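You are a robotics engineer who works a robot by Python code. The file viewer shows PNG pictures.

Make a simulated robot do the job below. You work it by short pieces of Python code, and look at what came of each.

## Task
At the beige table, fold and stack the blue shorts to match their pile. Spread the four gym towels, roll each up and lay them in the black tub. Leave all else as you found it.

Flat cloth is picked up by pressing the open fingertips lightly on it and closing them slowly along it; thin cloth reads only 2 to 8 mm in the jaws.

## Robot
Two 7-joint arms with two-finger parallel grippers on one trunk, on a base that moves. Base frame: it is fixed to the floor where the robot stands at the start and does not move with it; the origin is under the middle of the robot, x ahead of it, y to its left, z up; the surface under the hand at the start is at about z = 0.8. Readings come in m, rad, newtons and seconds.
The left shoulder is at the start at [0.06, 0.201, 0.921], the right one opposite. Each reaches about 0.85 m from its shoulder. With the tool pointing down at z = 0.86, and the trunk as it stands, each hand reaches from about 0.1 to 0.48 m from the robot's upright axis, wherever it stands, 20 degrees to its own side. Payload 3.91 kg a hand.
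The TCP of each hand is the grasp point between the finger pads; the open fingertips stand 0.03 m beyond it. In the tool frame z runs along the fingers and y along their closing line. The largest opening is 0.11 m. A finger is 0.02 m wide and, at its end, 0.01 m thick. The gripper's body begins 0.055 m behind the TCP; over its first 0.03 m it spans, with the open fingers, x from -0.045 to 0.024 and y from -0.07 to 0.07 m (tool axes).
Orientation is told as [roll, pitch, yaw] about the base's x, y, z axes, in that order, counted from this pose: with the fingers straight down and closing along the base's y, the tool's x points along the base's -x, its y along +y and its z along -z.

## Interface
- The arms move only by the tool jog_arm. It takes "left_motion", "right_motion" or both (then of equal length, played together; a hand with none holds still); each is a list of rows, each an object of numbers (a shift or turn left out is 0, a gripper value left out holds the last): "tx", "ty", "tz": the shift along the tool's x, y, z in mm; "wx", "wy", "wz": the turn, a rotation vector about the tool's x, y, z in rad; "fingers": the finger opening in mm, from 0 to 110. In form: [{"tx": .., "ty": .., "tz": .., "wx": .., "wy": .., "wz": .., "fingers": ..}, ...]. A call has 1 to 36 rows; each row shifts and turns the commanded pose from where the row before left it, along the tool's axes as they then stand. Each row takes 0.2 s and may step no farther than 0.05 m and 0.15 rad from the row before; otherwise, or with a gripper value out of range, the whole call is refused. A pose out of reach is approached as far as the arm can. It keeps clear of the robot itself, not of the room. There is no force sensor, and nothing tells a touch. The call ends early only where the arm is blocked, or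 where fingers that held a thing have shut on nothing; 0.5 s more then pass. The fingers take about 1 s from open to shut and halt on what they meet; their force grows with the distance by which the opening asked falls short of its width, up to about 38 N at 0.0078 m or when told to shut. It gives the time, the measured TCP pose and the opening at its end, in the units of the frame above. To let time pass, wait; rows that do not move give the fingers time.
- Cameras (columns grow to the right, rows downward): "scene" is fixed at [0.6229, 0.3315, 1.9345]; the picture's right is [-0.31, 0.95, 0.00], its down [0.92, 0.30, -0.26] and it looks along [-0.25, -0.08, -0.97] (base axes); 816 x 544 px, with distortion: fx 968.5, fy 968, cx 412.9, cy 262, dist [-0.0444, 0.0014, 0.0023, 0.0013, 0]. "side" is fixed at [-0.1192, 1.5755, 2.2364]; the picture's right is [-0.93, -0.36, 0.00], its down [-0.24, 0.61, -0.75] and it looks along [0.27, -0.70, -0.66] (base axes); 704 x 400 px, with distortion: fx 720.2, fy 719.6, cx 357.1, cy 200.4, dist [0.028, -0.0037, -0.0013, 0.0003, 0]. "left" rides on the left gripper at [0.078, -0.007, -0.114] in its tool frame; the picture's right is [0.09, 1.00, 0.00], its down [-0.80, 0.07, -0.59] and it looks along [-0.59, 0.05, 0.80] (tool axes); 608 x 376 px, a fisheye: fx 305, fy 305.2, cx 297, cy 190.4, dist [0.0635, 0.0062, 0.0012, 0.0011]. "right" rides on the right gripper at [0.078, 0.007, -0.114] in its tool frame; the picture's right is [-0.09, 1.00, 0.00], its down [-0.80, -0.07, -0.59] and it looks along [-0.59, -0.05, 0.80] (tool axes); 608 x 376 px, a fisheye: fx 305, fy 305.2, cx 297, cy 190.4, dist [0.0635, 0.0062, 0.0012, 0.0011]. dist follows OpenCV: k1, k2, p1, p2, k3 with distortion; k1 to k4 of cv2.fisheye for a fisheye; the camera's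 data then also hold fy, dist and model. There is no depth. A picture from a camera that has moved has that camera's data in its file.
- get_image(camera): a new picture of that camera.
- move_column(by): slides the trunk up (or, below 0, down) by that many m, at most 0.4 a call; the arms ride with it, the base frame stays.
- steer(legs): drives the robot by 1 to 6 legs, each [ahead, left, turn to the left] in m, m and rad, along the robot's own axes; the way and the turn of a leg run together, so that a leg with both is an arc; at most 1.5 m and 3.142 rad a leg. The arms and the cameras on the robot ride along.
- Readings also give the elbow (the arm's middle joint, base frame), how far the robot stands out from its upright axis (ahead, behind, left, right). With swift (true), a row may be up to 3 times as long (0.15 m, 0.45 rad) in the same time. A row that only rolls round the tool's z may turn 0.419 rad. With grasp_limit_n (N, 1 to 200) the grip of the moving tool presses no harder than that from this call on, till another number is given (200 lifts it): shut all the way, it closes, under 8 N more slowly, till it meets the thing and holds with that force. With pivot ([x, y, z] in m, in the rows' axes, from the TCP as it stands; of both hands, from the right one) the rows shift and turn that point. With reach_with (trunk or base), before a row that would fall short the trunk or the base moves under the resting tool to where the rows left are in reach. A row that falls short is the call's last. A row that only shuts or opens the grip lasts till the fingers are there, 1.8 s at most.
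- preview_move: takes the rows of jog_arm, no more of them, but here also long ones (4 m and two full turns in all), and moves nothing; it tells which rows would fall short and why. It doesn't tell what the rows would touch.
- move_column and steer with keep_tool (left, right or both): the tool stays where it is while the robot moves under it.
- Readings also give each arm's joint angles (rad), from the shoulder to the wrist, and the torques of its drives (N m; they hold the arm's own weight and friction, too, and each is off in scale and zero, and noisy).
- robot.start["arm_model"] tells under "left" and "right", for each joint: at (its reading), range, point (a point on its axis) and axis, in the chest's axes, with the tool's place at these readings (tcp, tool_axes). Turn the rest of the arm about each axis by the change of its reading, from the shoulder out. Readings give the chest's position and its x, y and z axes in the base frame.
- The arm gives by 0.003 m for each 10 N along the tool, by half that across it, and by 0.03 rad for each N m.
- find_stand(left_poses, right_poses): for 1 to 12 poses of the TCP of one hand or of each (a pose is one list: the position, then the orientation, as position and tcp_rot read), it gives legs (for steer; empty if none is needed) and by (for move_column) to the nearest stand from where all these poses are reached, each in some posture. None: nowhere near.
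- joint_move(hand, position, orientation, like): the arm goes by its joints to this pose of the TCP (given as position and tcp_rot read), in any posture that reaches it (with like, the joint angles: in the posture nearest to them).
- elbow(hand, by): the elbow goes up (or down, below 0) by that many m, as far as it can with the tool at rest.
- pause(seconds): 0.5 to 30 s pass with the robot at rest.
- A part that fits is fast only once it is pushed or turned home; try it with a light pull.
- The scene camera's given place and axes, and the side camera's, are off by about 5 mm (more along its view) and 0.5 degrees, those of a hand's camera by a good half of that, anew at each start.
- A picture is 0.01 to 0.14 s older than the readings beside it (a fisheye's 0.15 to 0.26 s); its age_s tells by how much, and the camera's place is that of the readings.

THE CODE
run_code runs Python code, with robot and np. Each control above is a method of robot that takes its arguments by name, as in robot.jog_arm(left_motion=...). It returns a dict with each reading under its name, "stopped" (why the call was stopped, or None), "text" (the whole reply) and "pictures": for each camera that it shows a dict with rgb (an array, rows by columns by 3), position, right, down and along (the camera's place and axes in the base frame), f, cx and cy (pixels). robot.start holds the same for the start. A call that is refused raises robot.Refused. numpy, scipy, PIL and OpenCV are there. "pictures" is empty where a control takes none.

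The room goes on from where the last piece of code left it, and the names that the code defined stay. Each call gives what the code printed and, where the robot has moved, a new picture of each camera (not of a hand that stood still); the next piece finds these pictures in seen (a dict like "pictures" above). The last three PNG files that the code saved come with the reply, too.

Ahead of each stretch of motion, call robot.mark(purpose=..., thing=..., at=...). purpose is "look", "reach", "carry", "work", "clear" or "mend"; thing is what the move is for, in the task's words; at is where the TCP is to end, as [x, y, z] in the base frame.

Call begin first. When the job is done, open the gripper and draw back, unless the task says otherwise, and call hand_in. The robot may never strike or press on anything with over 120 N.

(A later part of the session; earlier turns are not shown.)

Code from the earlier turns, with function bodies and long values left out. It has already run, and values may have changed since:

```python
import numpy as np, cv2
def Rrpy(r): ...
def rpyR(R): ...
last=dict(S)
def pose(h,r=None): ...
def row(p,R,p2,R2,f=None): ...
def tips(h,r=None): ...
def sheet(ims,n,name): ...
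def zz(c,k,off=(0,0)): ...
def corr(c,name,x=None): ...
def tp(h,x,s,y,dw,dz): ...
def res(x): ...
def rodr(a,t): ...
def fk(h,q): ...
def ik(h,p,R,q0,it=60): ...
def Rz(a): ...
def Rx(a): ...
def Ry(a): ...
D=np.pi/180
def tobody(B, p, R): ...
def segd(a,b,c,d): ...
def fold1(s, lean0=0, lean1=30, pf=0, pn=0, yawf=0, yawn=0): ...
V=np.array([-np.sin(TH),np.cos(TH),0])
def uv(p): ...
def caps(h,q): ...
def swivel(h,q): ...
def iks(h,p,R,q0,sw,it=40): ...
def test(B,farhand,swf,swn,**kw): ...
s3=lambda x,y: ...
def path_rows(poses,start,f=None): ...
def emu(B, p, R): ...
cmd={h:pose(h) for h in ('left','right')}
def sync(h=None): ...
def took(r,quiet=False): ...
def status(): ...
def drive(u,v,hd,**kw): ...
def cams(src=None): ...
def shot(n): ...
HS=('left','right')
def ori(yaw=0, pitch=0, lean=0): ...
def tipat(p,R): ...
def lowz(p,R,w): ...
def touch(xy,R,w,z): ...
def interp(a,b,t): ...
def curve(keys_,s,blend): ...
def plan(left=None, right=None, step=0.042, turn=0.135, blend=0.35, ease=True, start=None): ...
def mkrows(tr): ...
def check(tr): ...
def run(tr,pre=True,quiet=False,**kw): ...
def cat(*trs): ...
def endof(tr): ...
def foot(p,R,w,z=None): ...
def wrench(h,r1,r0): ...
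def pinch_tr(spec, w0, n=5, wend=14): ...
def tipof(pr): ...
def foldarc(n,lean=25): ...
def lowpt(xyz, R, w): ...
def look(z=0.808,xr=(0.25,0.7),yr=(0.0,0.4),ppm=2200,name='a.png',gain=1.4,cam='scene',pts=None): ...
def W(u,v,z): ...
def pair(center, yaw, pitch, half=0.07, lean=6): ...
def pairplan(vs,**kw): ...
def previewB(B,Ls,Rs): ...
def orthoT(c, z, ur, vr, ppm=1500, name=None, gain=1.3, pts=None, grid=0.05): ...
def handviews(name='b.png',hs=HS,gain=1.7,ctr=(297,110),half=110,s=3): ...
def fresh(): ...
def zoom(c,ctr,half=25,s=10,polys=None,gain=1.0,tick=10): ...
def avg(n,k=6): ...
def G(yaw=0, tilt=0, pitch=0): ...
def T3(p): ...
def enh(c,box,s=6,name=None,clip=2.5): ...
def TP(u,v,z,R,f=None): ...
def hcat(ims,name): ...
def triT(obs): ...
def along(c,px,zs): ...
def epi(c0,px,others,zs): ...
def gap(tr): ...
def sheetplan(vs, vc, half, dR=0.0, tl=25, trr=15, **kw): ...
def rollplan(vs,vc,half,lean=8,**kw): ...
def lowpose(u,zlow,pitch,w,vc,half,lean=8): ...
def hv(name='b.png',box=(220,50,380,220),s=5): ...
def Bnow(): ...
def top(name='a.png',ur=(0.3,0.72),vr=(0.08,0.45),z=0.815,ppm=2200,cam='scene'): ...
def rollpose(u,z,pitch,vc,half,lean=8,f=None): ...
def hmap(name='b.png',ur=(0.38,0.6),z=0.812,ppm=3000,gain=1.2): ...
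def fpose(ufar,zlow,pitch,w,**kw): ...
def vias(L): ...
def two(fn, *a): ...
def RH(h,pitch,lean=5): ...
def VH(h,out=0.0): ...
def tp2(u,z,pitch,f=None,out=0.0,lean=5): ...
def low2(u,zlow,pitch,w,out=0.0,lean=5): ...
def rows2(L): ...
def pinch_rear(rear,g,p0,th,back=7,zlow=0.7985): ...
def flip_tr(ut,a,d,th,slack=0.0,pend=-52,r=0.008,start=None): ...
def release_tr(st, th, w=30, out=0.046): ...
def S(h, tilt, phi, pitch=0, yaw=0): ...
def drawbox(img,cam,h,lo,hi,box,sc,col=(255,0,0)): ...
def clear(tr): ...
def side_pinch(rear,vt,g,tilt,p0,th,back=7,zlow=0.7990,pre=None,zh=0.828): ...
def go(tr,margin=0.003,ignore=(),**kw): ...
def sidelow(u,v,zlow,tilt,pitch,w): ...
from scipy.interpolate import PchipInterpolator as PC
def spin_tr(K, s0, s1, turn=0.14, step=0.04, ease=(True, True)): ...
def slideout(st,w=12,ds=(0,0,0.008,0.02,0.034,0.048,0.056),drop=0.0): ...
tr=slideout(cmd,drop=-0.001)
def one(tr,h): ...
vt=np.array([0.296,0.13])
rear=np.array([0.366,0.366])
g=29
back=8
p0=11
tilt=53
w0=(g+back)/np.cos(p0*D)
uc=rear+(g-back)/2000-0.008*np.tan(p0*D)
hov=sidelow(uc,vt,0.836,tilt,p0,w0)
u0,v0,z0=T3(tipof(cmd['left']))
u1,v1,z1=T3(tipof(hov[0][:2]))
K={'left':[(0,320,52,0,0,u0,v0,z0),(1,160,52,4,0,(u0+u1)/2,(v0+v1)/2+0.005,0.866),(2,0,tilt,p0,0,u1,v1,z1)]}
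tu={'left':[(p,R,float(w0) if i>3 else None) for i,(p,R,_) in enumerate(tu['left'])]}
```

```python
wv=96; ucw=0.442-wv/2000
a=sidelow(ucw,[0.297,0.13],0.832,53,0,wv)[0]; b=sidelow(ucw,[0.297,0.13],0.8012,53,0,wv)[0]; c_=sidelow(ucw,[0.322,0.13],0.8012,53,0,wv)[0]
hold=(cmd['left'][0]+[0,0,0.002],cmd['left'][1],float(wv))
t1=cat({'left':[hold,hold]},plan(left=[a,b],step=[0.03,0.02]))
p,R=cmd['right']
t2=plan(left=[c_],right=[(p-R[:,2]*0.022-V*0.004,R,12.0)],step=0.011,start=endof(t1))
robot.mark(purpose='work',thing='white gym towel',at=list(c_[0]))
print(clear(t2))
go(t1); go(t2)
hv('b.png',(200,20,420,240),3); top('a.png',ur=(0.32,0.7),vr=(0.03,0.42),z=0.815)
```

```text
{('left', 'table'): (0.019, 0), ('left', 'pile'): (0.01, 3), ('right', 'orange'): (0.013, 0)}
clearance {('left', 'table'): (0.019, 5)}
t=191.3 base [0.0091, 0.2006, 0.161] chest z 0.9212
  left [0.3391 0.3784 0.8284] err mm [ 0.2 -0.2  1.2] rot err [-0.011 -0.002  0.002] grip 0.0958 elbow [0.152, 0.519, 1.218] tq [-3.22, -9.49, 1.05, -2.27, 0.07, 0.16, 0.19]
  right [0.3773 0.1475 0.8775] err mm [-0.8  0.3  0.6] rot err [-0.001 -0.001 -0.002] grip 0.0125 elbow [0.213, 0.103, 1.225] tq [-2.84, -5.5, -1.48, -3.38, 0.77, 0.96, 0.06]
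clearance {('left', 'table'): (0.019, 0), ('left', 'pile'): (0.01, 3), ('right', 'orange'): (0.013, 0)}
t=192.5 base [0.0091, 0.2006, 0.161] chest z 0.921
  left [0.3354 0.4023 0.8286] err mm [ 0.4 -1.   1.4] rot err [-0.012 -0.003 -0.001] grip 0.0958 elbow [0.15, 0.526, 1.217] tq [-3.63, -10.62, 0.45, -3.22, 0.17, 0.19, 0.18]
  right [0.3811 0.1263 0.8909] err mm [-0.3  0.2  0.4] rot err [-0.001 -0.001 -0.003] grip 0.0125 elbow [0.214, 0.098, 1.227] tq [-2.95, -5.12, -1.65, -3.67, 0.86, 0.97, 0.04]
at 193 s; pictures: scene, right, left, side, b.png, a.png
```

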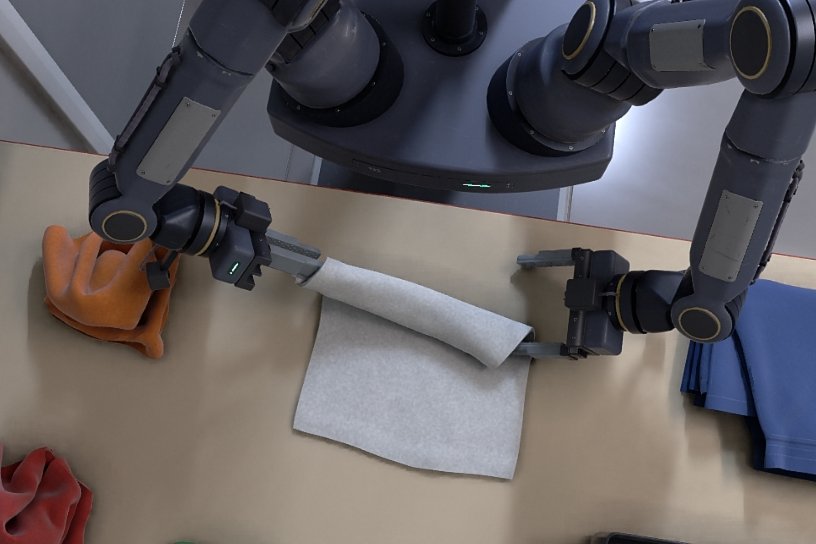

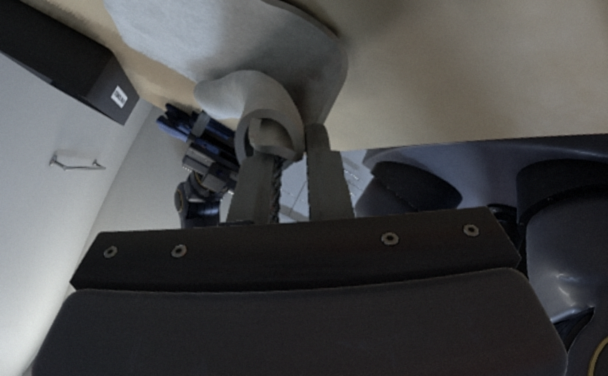

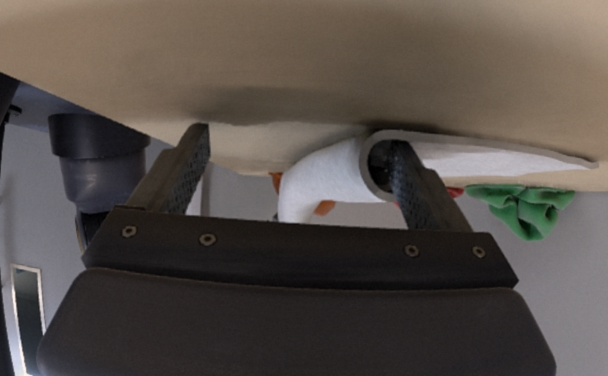

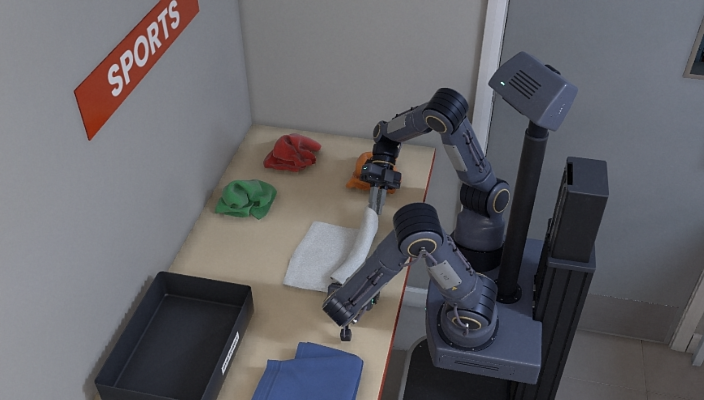

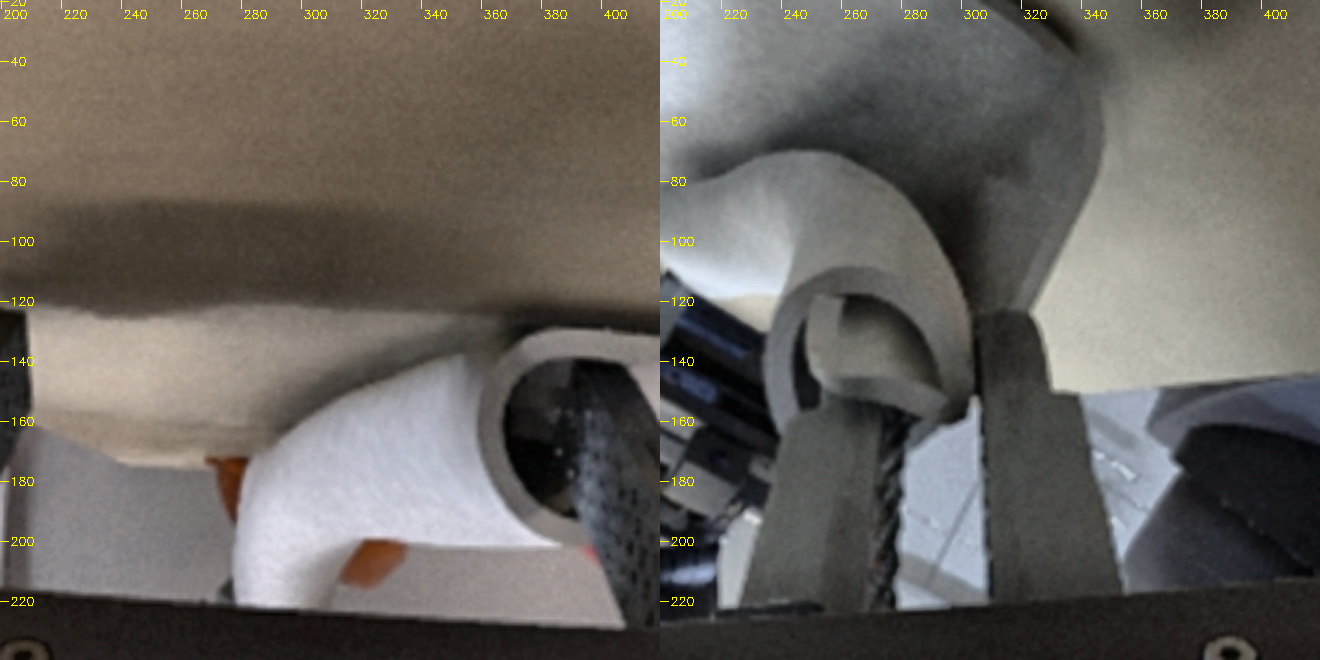

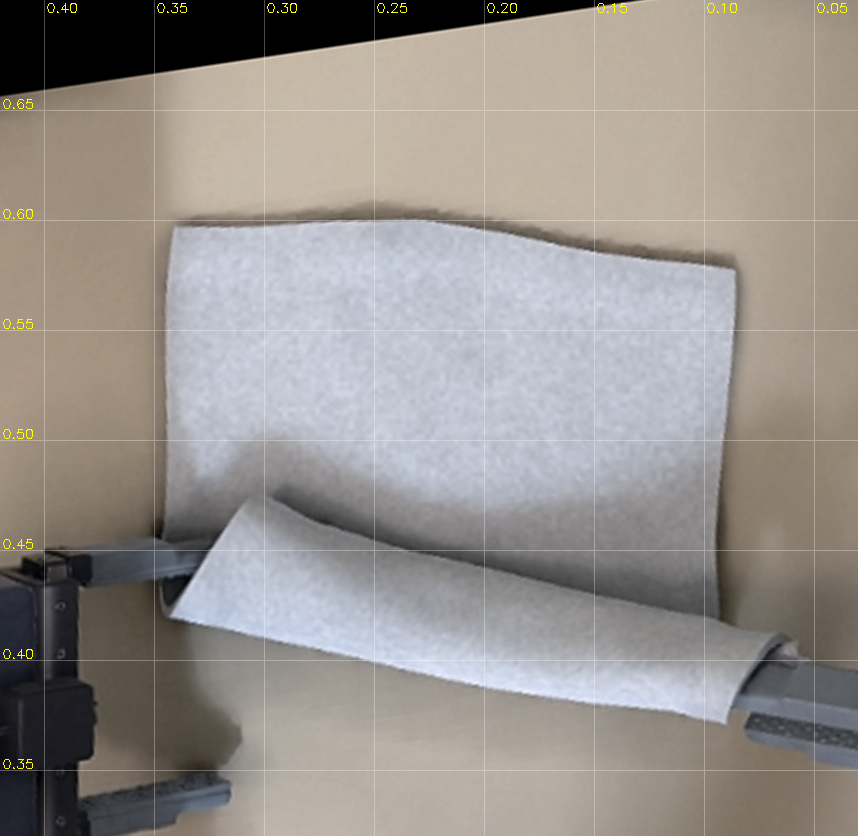

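```python
pl,Rl=cmd['left']; ul,vl,zl=T3(tipof(cmd['left'])); print(ul,vl,zl)
L=[TP(ul,vl+0.012,zl+0.008,S('left',48,0),96.0),TP(ul,vl+0.036,zl+0.024,S('left',42,0),96.0),TP(ul,vl+0.036,zl+0.04,S('left',42,0),96.0)]
t1=plan(left=L,step=0.02)
ur_,vr_,zr_=T3(tipof(cmd['right'])); print(ur_,vr_,zr_)
t2=plan(right=[TP(0.392,0.112,0.852,S('right',52,316),12.0),TP(0.385,0.14,0.822,S('right',53,312),12.0)],step=0.02)
print(clear(t1),clear(t2))
robot.mark(purpose='mend',thing='white gym towel',at=list(t2['right'][-1][0]))
go(t1,quiet=True); go(t2)
hv('b.png',(180,20,440,240),3); top('a.png',ur=(0.32,0.7),vr=(0.03,0.42),z=0.815)
```

```text
0.394 0.32200000000000006 0.809186355100473
0.39648292447740374 0.08853516121867569 0.8720215950754012
{('left', 'pile'): (0.003, 0), ('left', 'pile2'): (0.016, 1)} {('right', 'orange'): (0.009, 1), ('right', 'table'): (0.022, 4)}
clearance {('left', 'pile'): (0.003, 0), ('left', 'pile2'): (0.016, 1)}
clearance {('right', 'orange'): (0.009, 1), ('right', 'table'): (0.022, 4)}
t=195.8 base [0.0091, 0.2006, 0.161] chest z 0.9221
  left [0.3304 0.4349 0.8721] err mm [ 0.4 -0.2  0.6] rot err [-0.008  0.004  0.002] grip 0.0958 elbow [0.087, 0.517, 1.238] tq [-3.04, -8.22, 1.82, -4.02, 0.67, 0.32, -0.01]
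  right [0.3612 0.1747 0.841 ] err mm [-0.9 -0.1  0.9] rot err [-0.007  0.    -0.002] grip 0.0125 elbow [0.229, 0.124, 1.212] tq [-3.15, -6.5, -1.42, -2.1, 0.53, 0.68, 0.06]
at 196 s; pictures: scene, right, left, side, b.png, a.png
```

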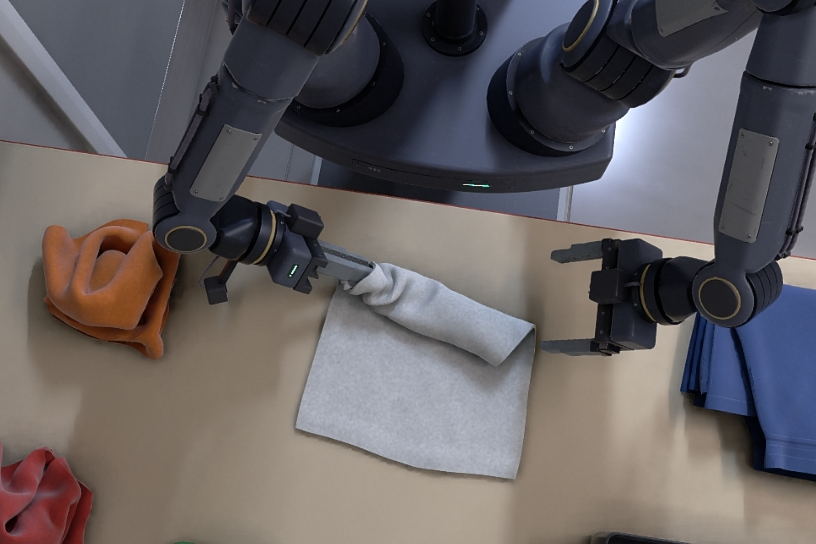

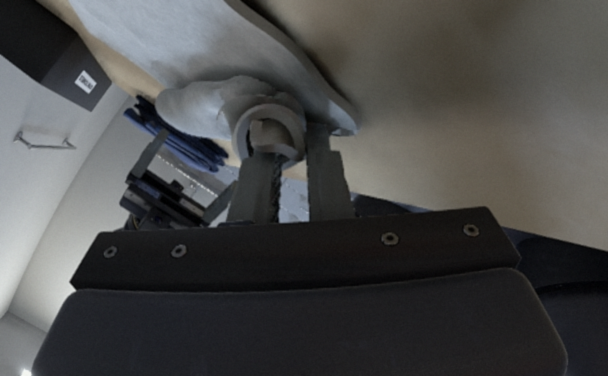

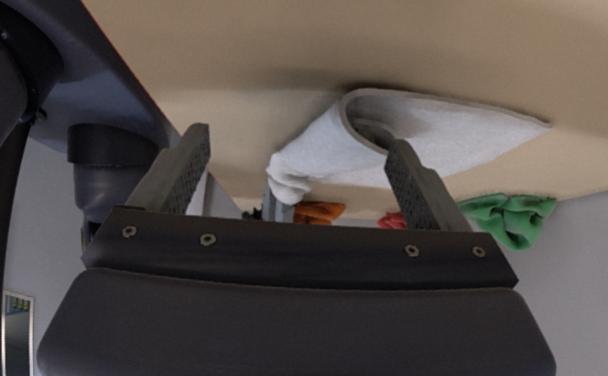

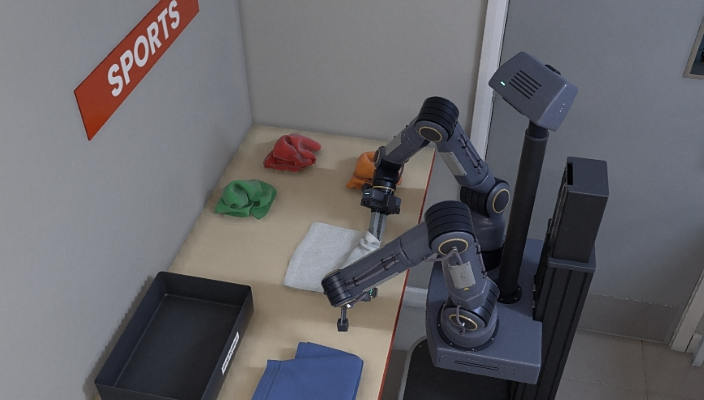

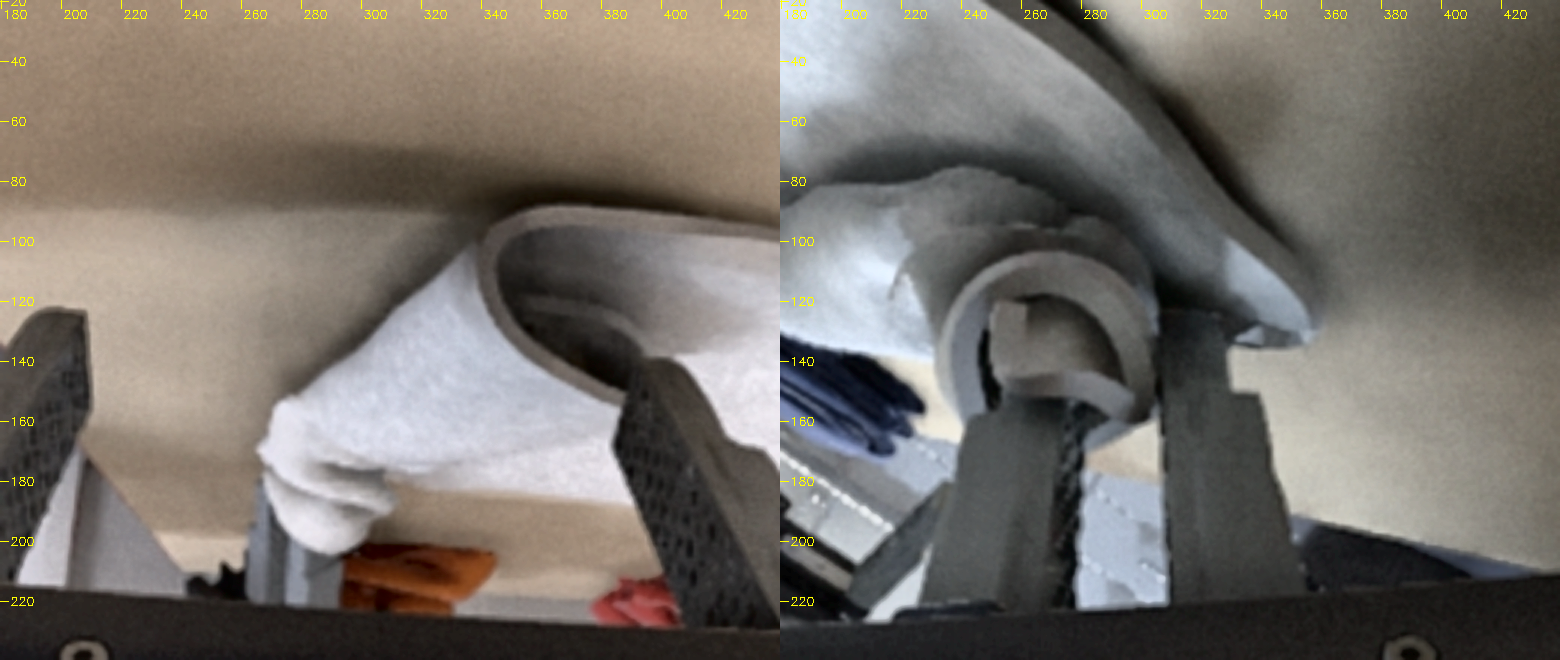

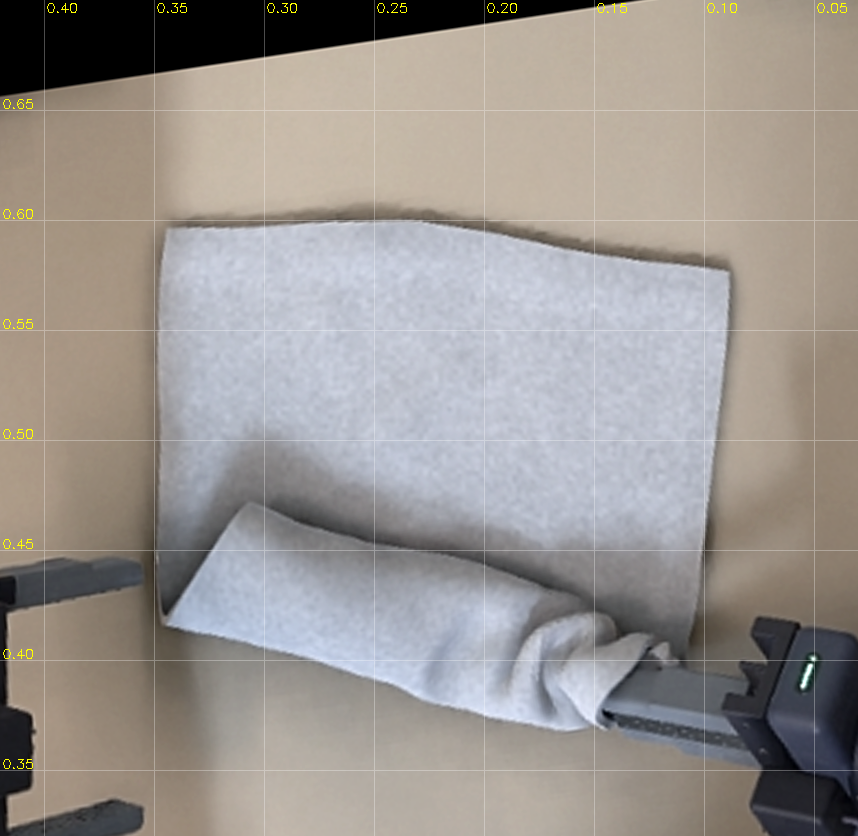

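```python
YAW=[-12,0]
wv=50; uc_=0.4455
a=sidelow(uc_,[0.30,0.13],0.845,48,-4,wv)[0]; a2=sidelow(uc_,[0.280,0.13],0.828,50,-4,wv)[0]; b=sidelow(uc_,[0.279,0.13],0.8065,50,-4,wv)[0]
t1=plan(left=[a,a2,b],step=[0.04,0.03,0.015])
cl_=[(b[0],b[1],w) for w in (38.,26.,14.,0.,0.,0.)]
robot.mark(purpose='mend',thing='white gym towel',at=list(b[0]))
go(cat(t1,{'left':cl_}))
hv('b.png',(180,20,440,240),3); top('a.png',ur=(0.32,0.7),vr=(0.03,0.42),z=0.815)
```

```text
clearance {}
STOPPED: stopped in row 8 (left hand): the held thing left the tool; the commanded pose is now the measured one
t=203.8 base [0.0091, 0.2006, 0.161] chest z 0.9211
  left [0.3992 0.3681 0.8386] err mm [ 0.3 -0.   3. ] rot err [-0.011  0.004 -0.003] grip 0.0251 elbow [0.206, 0.498, 1.199] tq [-5.54, -14.29, 1.13, -3.83, 0.35, 0.07, 0.0]
  right [0.3613 0.1746 0.8411] err mm [-0.8 -0.2  1. ] rot err [-0.007  0.001 -0.004] grip 0.0125 elbow [0.228, 0.124, 1.212] tq [-3.79, -6.81, -1.62, -2.42, 0.45, 0.63, 0.1]
time: 203.8
left_position: [0.3992, 0.3681, 0.8386]
left_tcp_rot: [-0.115, -0.881, -1.538]
left_grip_width: 0.0251
left_joint angles: [-0.201, 0.586, -0.386, 1.812, 0.721, 1.225, -2.276]
left_joint torques: [-5.54, -14.29, 1.13, -3.83, 0.35, 0.07, 0.0]
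left_elbow: [0.206, 0.498, 1.199]
right_position: [0.3613, 0.1746, 0.8411]
right_tcp_rot: [-0.77, -0.562, 2.794]
right_grip_width: 0.0125
right_joint angles: [-0.904, 0.775, -1.278, 2.218, 1.285, 1.433, 2.766]
right_joint torques: [-3.79, -6.81, -1.62, -2.42, 0.45, 0.63, 0.1]
right_elbow: [0.228, 0.124, 1.212]
left joints allow a turn about the 
Traceback (most recent call last):
  File "code92", line 8, in <module>
    go(cat(t1,{'left':cl_}))
    ~~^^^^^^^^^^^^^^^^^^^^^^
  File "code82", line 11, in go
    return run(tr,**kw)
  File "code13", line 68, in run
    status(); print(r['text'][:600]); sync(); raise RuntimeError('stopped')
                                              ^^^^^^^^^^^^^^^^^^^^^^^^^^^^^
RuntimeError: stopped
at 204 s; pictures: scene, left, side
```

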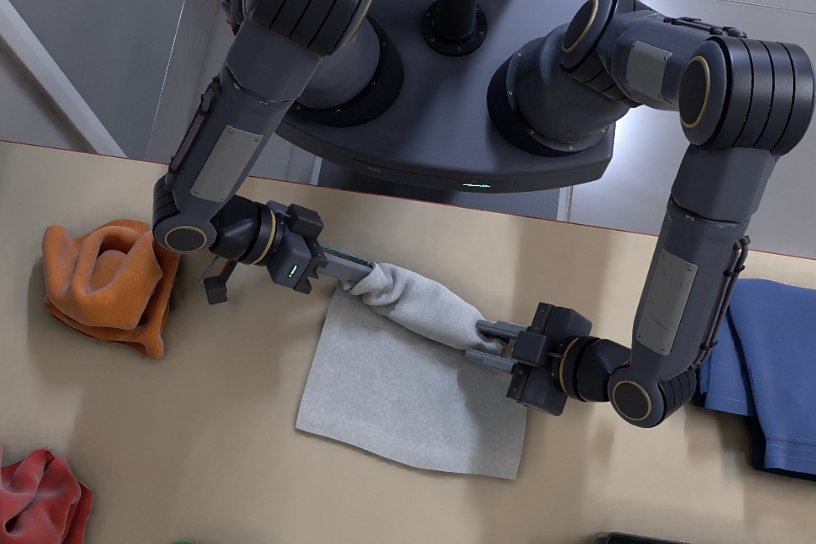

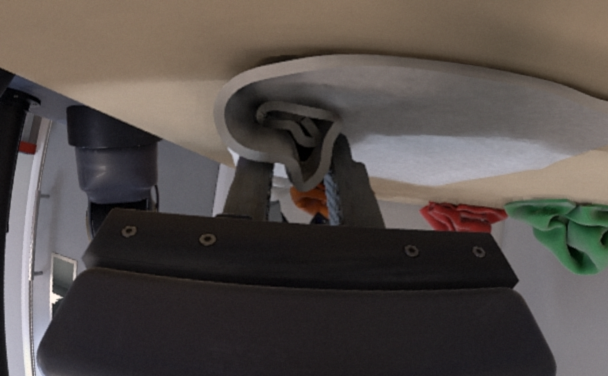

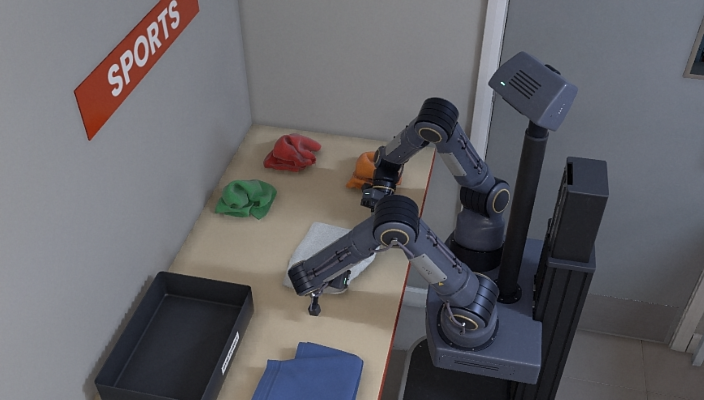

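```python
p,R=cmd['left']; p=p-np.array([0,0,0.001])
robot.mark(purpose='mend',thing='white gym towel',at=list(p))
run({'left':[(p,R,0.0)]*3})
enh(shot('left'),(180,20,460,240),4,'b.png',clip=2.5)
```

```text
t=205.6 base [0.0091, 0.2006, 0.161] chest z 0.9211
  left [0.4001 0.368  0.8384] err mm [ 0.9 -0.1  0.8] rot err [ 0.    -0.001  0.002] grip 0.0092 elbow [0.207, 0.498, 1.198] tq [-5.63, -13.73, 0.64, -3.34, -0.05, 0.04, 0.05]
  right [0.3613 0.1747 0.8411] err mm [0.  0.1 0. ] rot err [0. 0. 0.] grip 0.0125 elbow [0.228, 0.124, 1.212] tq [-3.68, -6.71, -1.61, -2.43, 0.43, 0.6, 0.08]
at 206 s; pictures: scene, left, side, b.png
```

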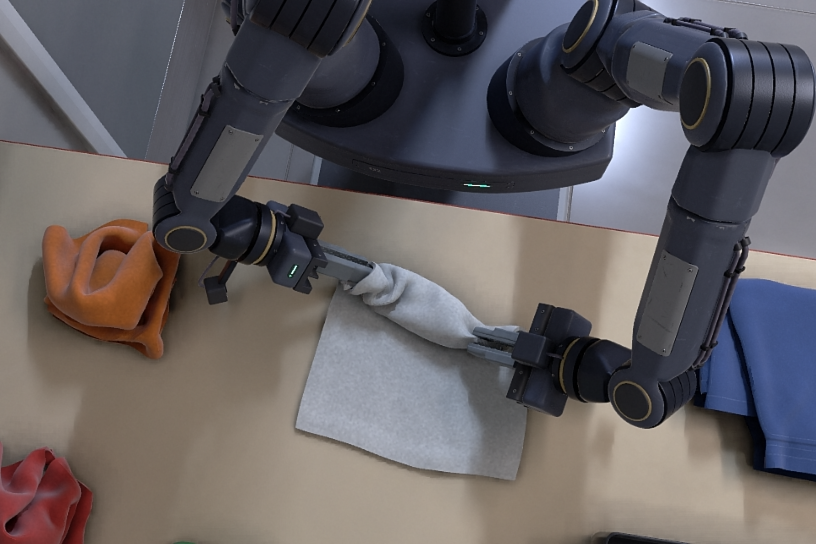

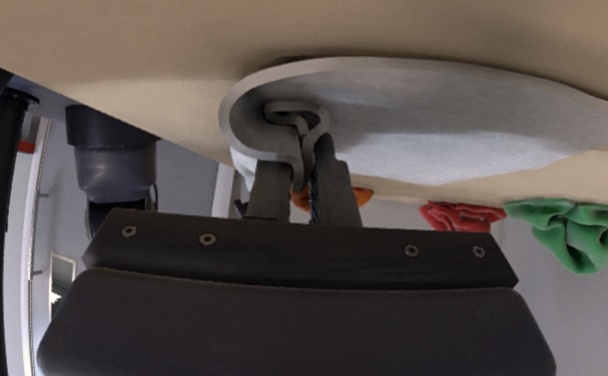

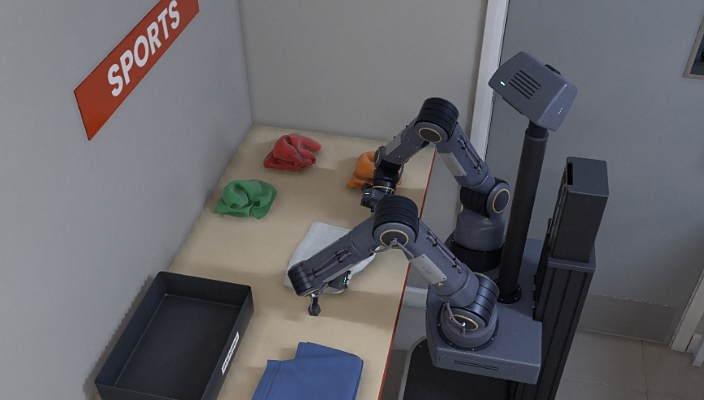

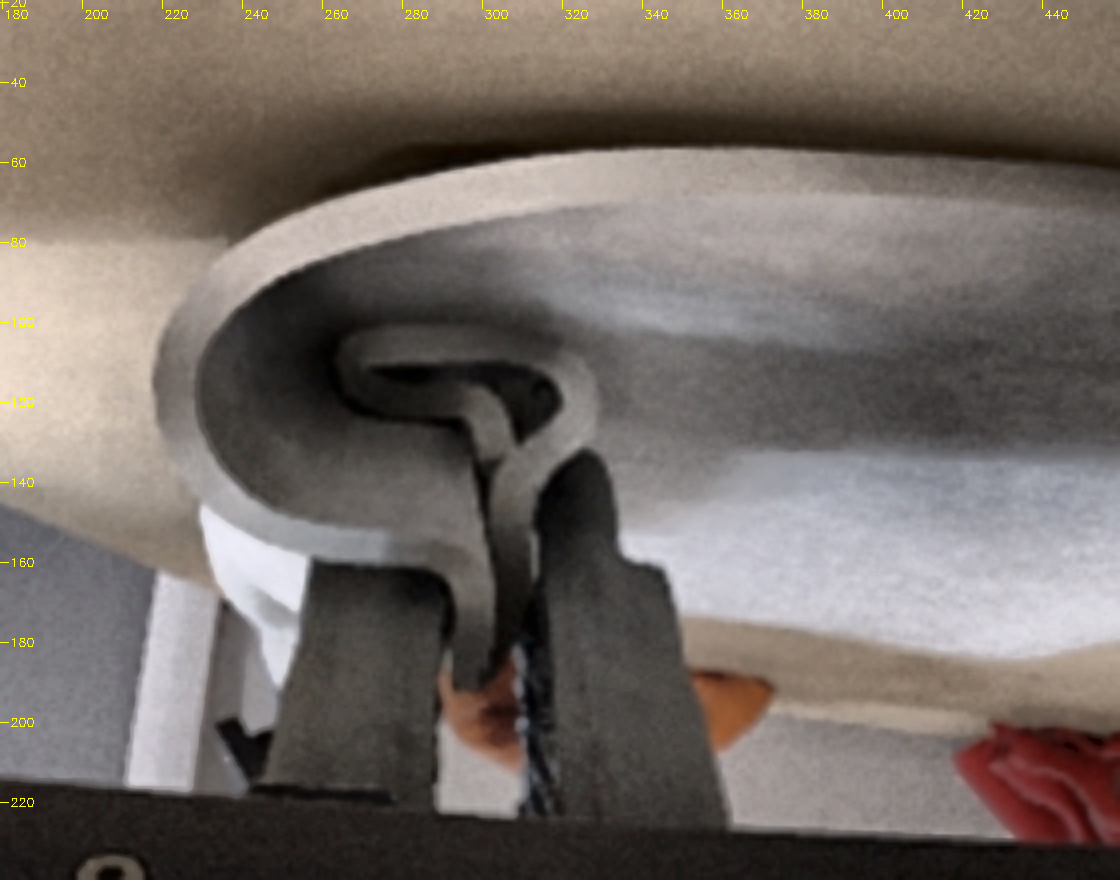

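```python
ul,vl,zl=T3(tipof(cmd['left'])); print(ul,vl,zl)
t1=plan(left=[TP(ul-0.008,vl+0.012,zl+0.012,S('left',50,0,-2,-9)),TP(0.397,0.321,0.828,S('left',49,0,0,0))],step=0.015)
robot.mark(purpose='mend',thing='white gym towel',at=list(t1['left'][-1][0]))
go(t1)
hv('b.png',(180,20,440,240),3); top('a.png',ur=(0.32,0.7),vr=(0.03,0.42),z=0.82)
```

```text
0.44560313671700713 0.2787350708746856 0.8186347002257802
clearance {('left', 'pile'): (0.013, 5)}
t=207.2 base [0.0091, 0.2006, 0.161] chest z 0.9211
  left [0.3384 0.4014 0.8461] err mm [ 0.  -0.1 -1.6] rot err [ 0.001 -0.003  0.   ] grip 0.0087 elbow [0.124, 0.519, 1.228] tq [-3.16, -11.23, 1.25, -3.63, 0.43, 0.45, 0.03]
  right [0.3615 0.1748 0.8416] err mm [0.2 0.2 0.5] rot err [0. 0. 0.] grip 0.0125 elbow [0.228, 0.124, 1.212] tq [-3.4, -6.4, -1.81, -2.67, 0.57, 0.89, 0.06]
at 207 s; pictures: scene, left, side, b.png, a.png
```

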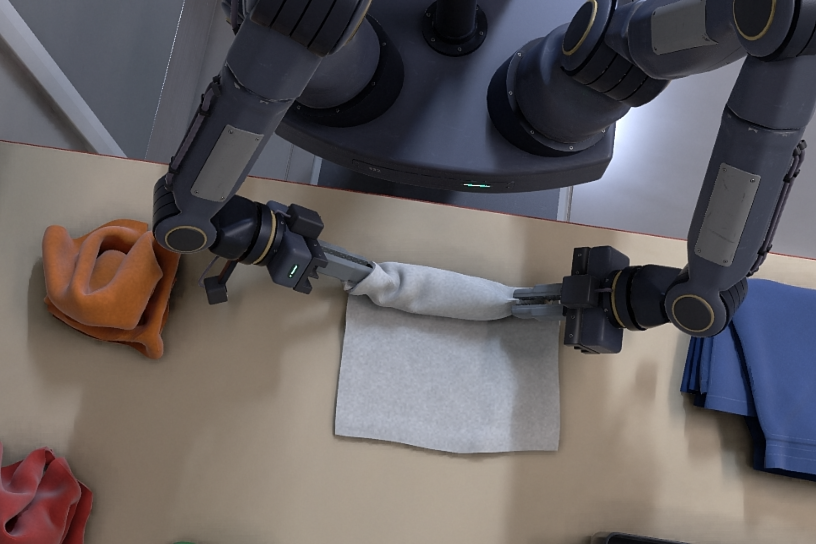

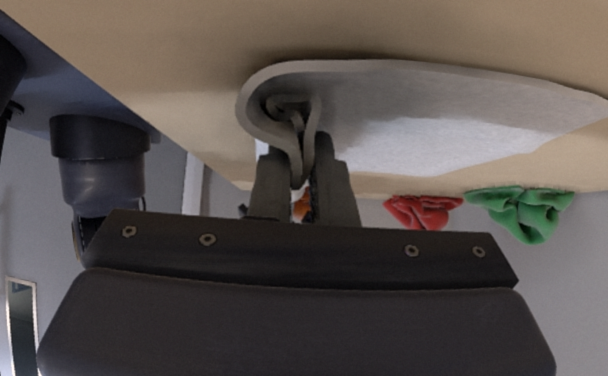

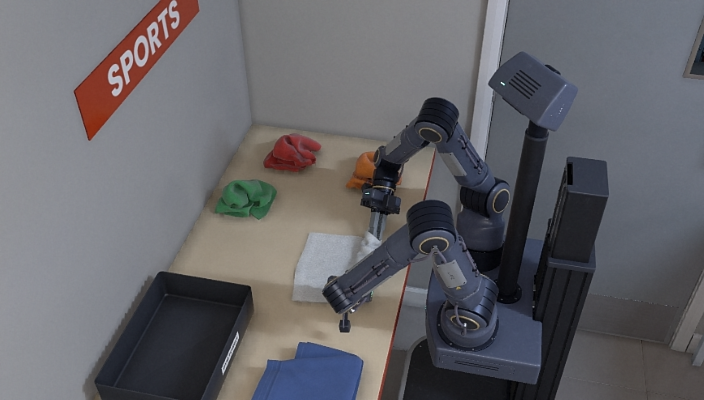

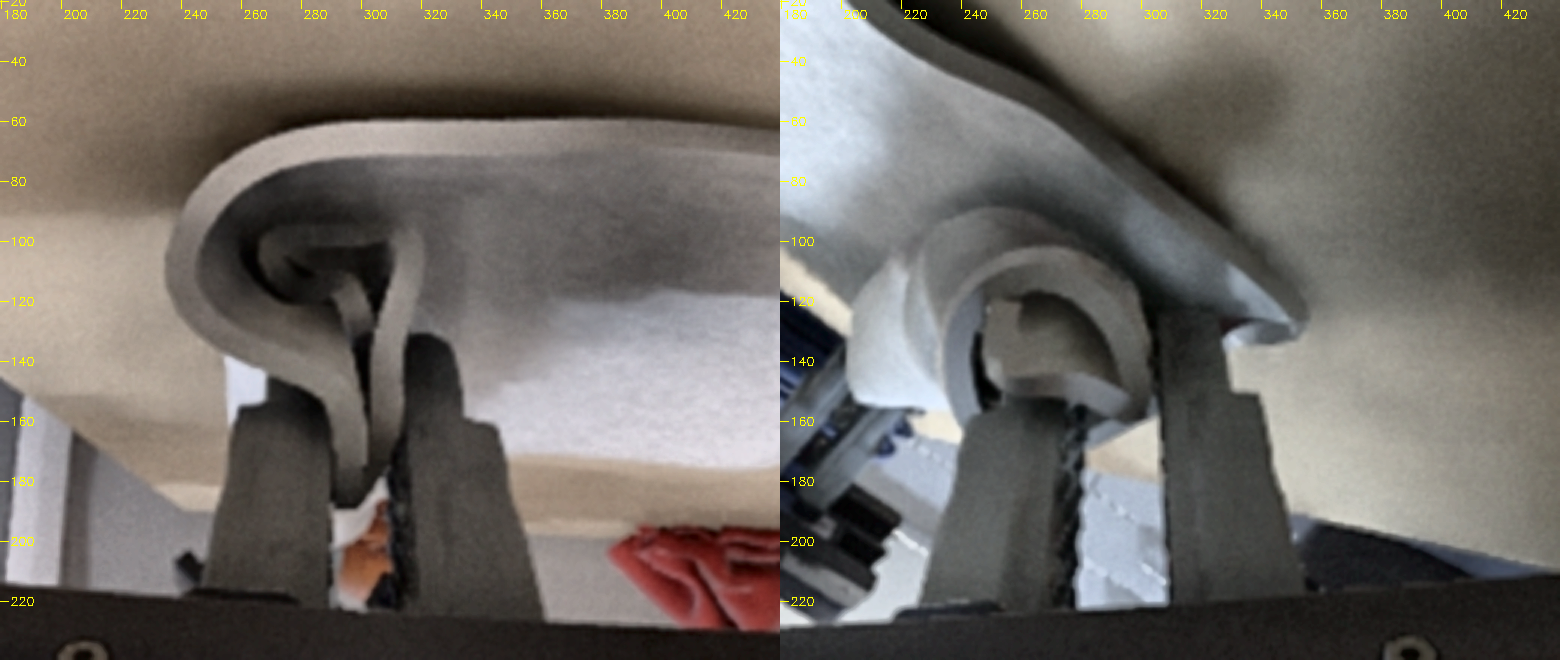

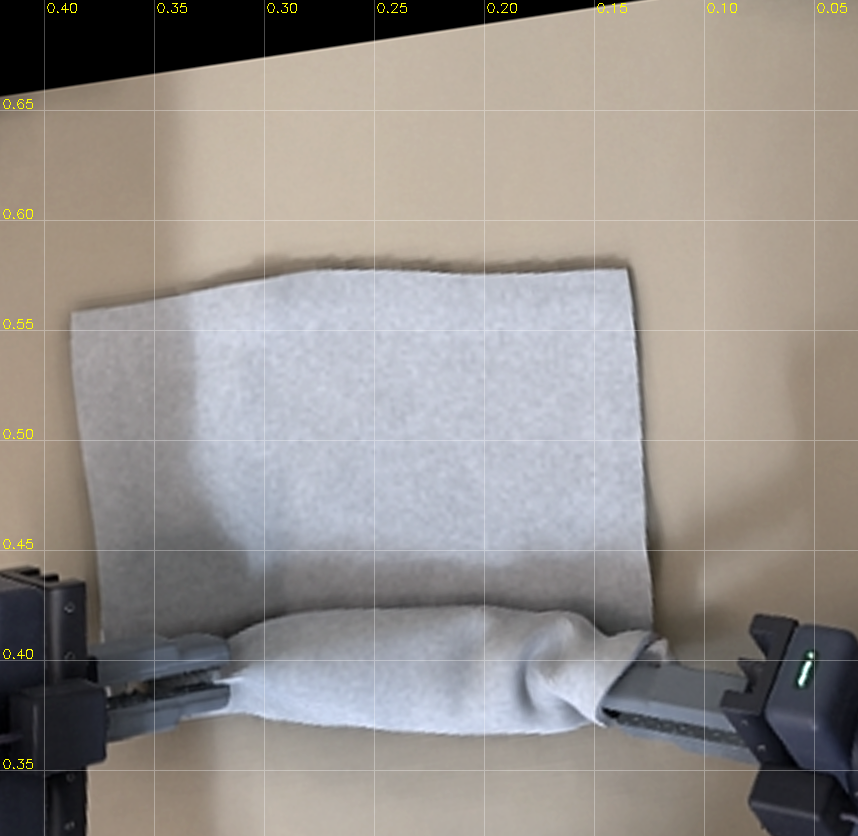

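```python
ur_,vr_,zr_=T3(tipof(cmd['right']))
t2=plan(right=[TP(0.386,vr_-0.035,0.826,S('right',52,305),12.0),TP(0.386,vr_-0.066,0.842,S('right',48,298),12.0)],step=0.014)
robot.mark(purpose='clear',thing='white gym towel',at=list(t2['right'][-1][0]))
go(t2)
hv('b.png',(180,20,440,240),3); top('a.png',ur=(0.32,0.7),vr=(0.03,0.42),z=0.82)
```

```text
clearance {('right', 'orange'): (0.005, 3), ('right', 'table'): (0.024, 0)}
t=208.9 base [0.0091, 0.2006, 0.161] chest z 0.921
  left [0.3384 0.4012 0.8464] err mm [ 0.  -0.3 -1.3] rot err [ 0.001 -0.003 -0.002] grip 0.0087 elbow [0.124, 0.519, 1.228] tq [-3.81, -10.25, 1.17, -3.24, 0.54, 0.4, 0.08]
  right [0.3724 0.1111 0.8623] err mm [-0.8 -0.1  0.2] rot err [ 0.001 -0.004 -0.004] grip 0.0125 elbow [0.222, 0.091, 1.225] tq [-3.29, -4.95, -0.99, -3.11, 0.78, 0.82, 0.08]
at 209 s; pictures: scene, right, side, b.png, a.png
```

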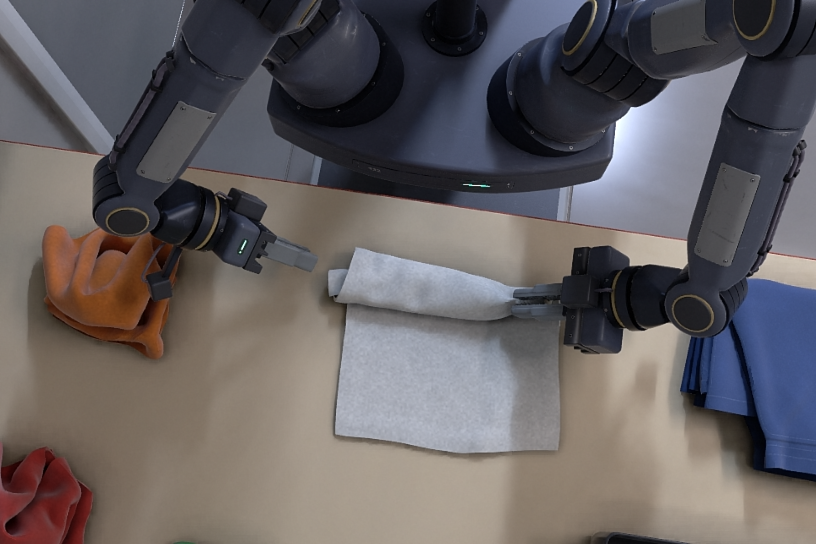

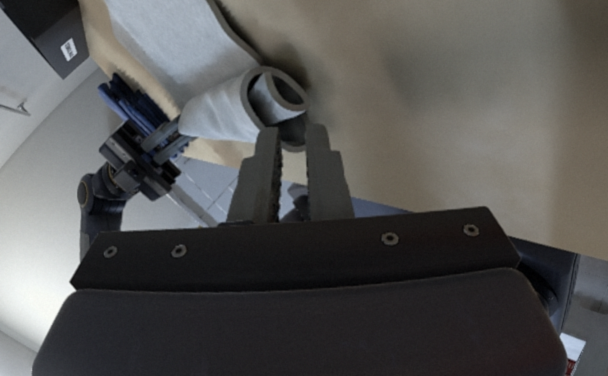

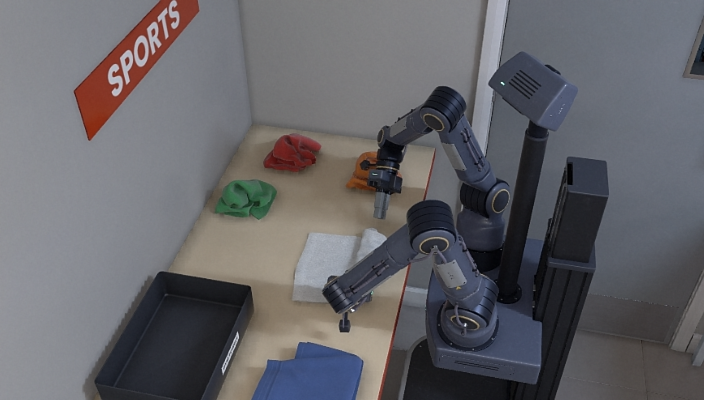

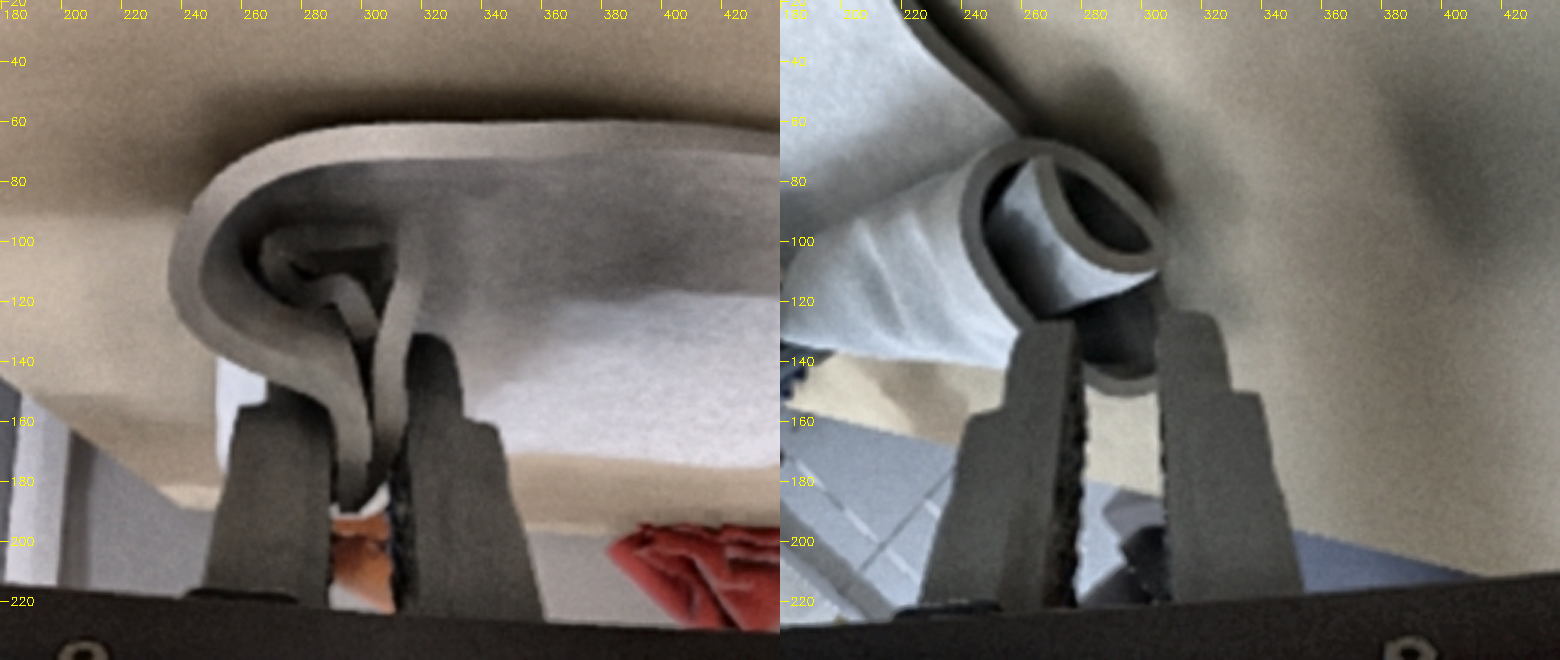

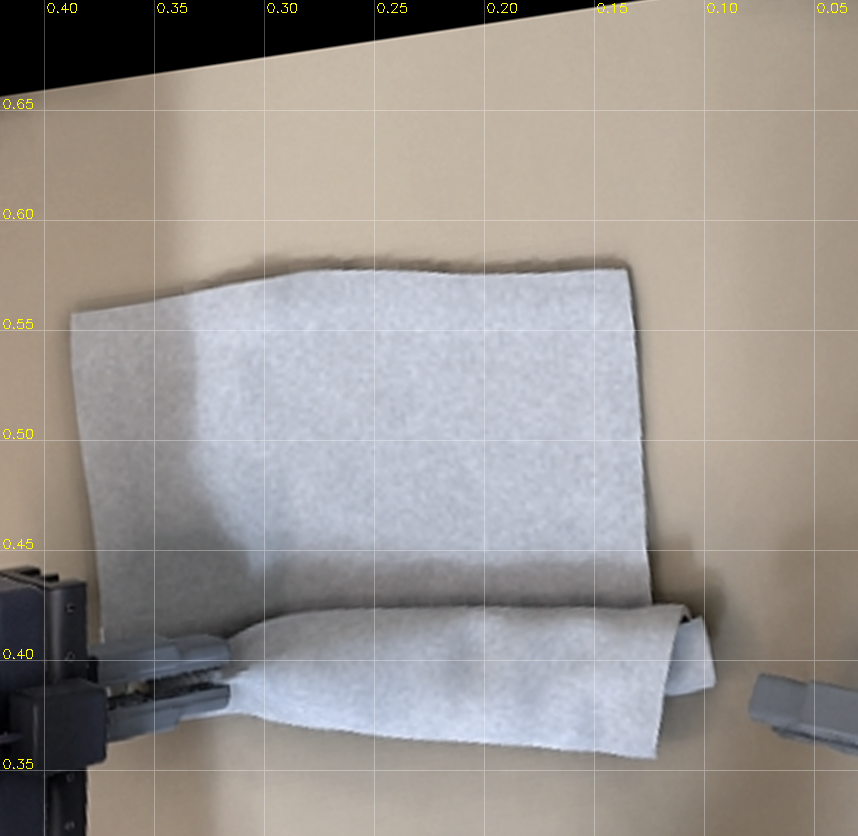

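```python
vc=0.238; half=0.075
ul,vl,zl=T3(tipof(cmd['left'])); ur_,vr_,zr_=T3(tipof(cmd['right']))
Rl=cmd['left'][1]
# left: set down and open while the right begins to unwind
KR=[(0,298,48,0,0,ur_,vr_,zr_),(1,230,44,0,0,ur_+0.005,vr_+0.002,0.865),(2,110,28,0,0,0.425,0.125,0.875),(3,0,5,0,0,0.445,vc-half,0.85)]
tR=spin_tr({'right':KR},0,3,turn=0.38)['right']; n=len(tR)
dn=TP(ul,vl,0.820,Rl)
Ls=[(dn[0],Rl,None),(dn[0],Rl,36.),(dn[0],Rl,36.),(dn[0],Rl,36.)]
KL=[(0,0,49,0,0,ul,vl,0.820),(1,0,44,0,0,ul+0.002,vl+0.012,0.855),(2,0,24,0,0,0.425,vl+0.005,0.868),(3,0,5,0,0,0.445,vc+half,0.85)]
F=PC(np.array(KL)[:,0],np.array(KL)[:,1:]); m=n-4
for k in range(1,m+1):
    s_=3*(0.5-0.5*np.cos(np.pi*k/m))*0.5+1.5*k/m; ph,tl,pt,yw,u,v,z=F(s_); R=S('left',tl,ph,pt,yw); Ls.append((tipat(W(u,v,z),R),R,36. if k<m-4 else 14.))
tr={'left':Ls,'right':[(p,R,14. if i>n-5 else None) for i,(p,R,_) in enumerate(tR)]}
robot.mark(purpose='reach',thing='white gym towel',at=list(Ls[-1][0]))
go(tr,swift=True)
for h in HS: print(last[h+'_joint angles'])
hmap('b.png',ur=(0.32,0.5),z=0.815); top('a.png',ur=(0.32,0.7),vr=(0.03,0.42),z=0.82)
```

```text
clearance {('left', 'pile'): (0.009, 4), ('right', 'orange'): (0.013, 0)}
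t=212.2 base [0.0091, 0.2006, 0.161] chest z 0.9214
  left [0.3909 0.3815 0.8788] err mm [ 0.8  0.2 -1.1] rot err [ 0.002 -0.004  0.002] grip 0.0137 elbow [0.124, 0.451, 1.245] tq [-4.34, -10.57, 1.19, -5.39, 0.15, -0.02, 0.02]
  right [0.4148 0.2278 0.88  ] err mm [ 0.4 -0.2  0.1] rot err [-0.002  0.003  0.   ] grip 0.0125 elbow [0.198, 0.052, 1.242] tq [-3.64, -8.0, 1.04, -4.71, 0.09, 0.01, 0.12]
[-0.735, 0.386, -0.503, 1.869, -0.091, 0.995, -1.262]
[-0.904, 0.525, -0.52, 1.78, 0.014, 1.009, -1.148]
at 212 s; pictures: scene, right, left, side, b.png, a.png
```

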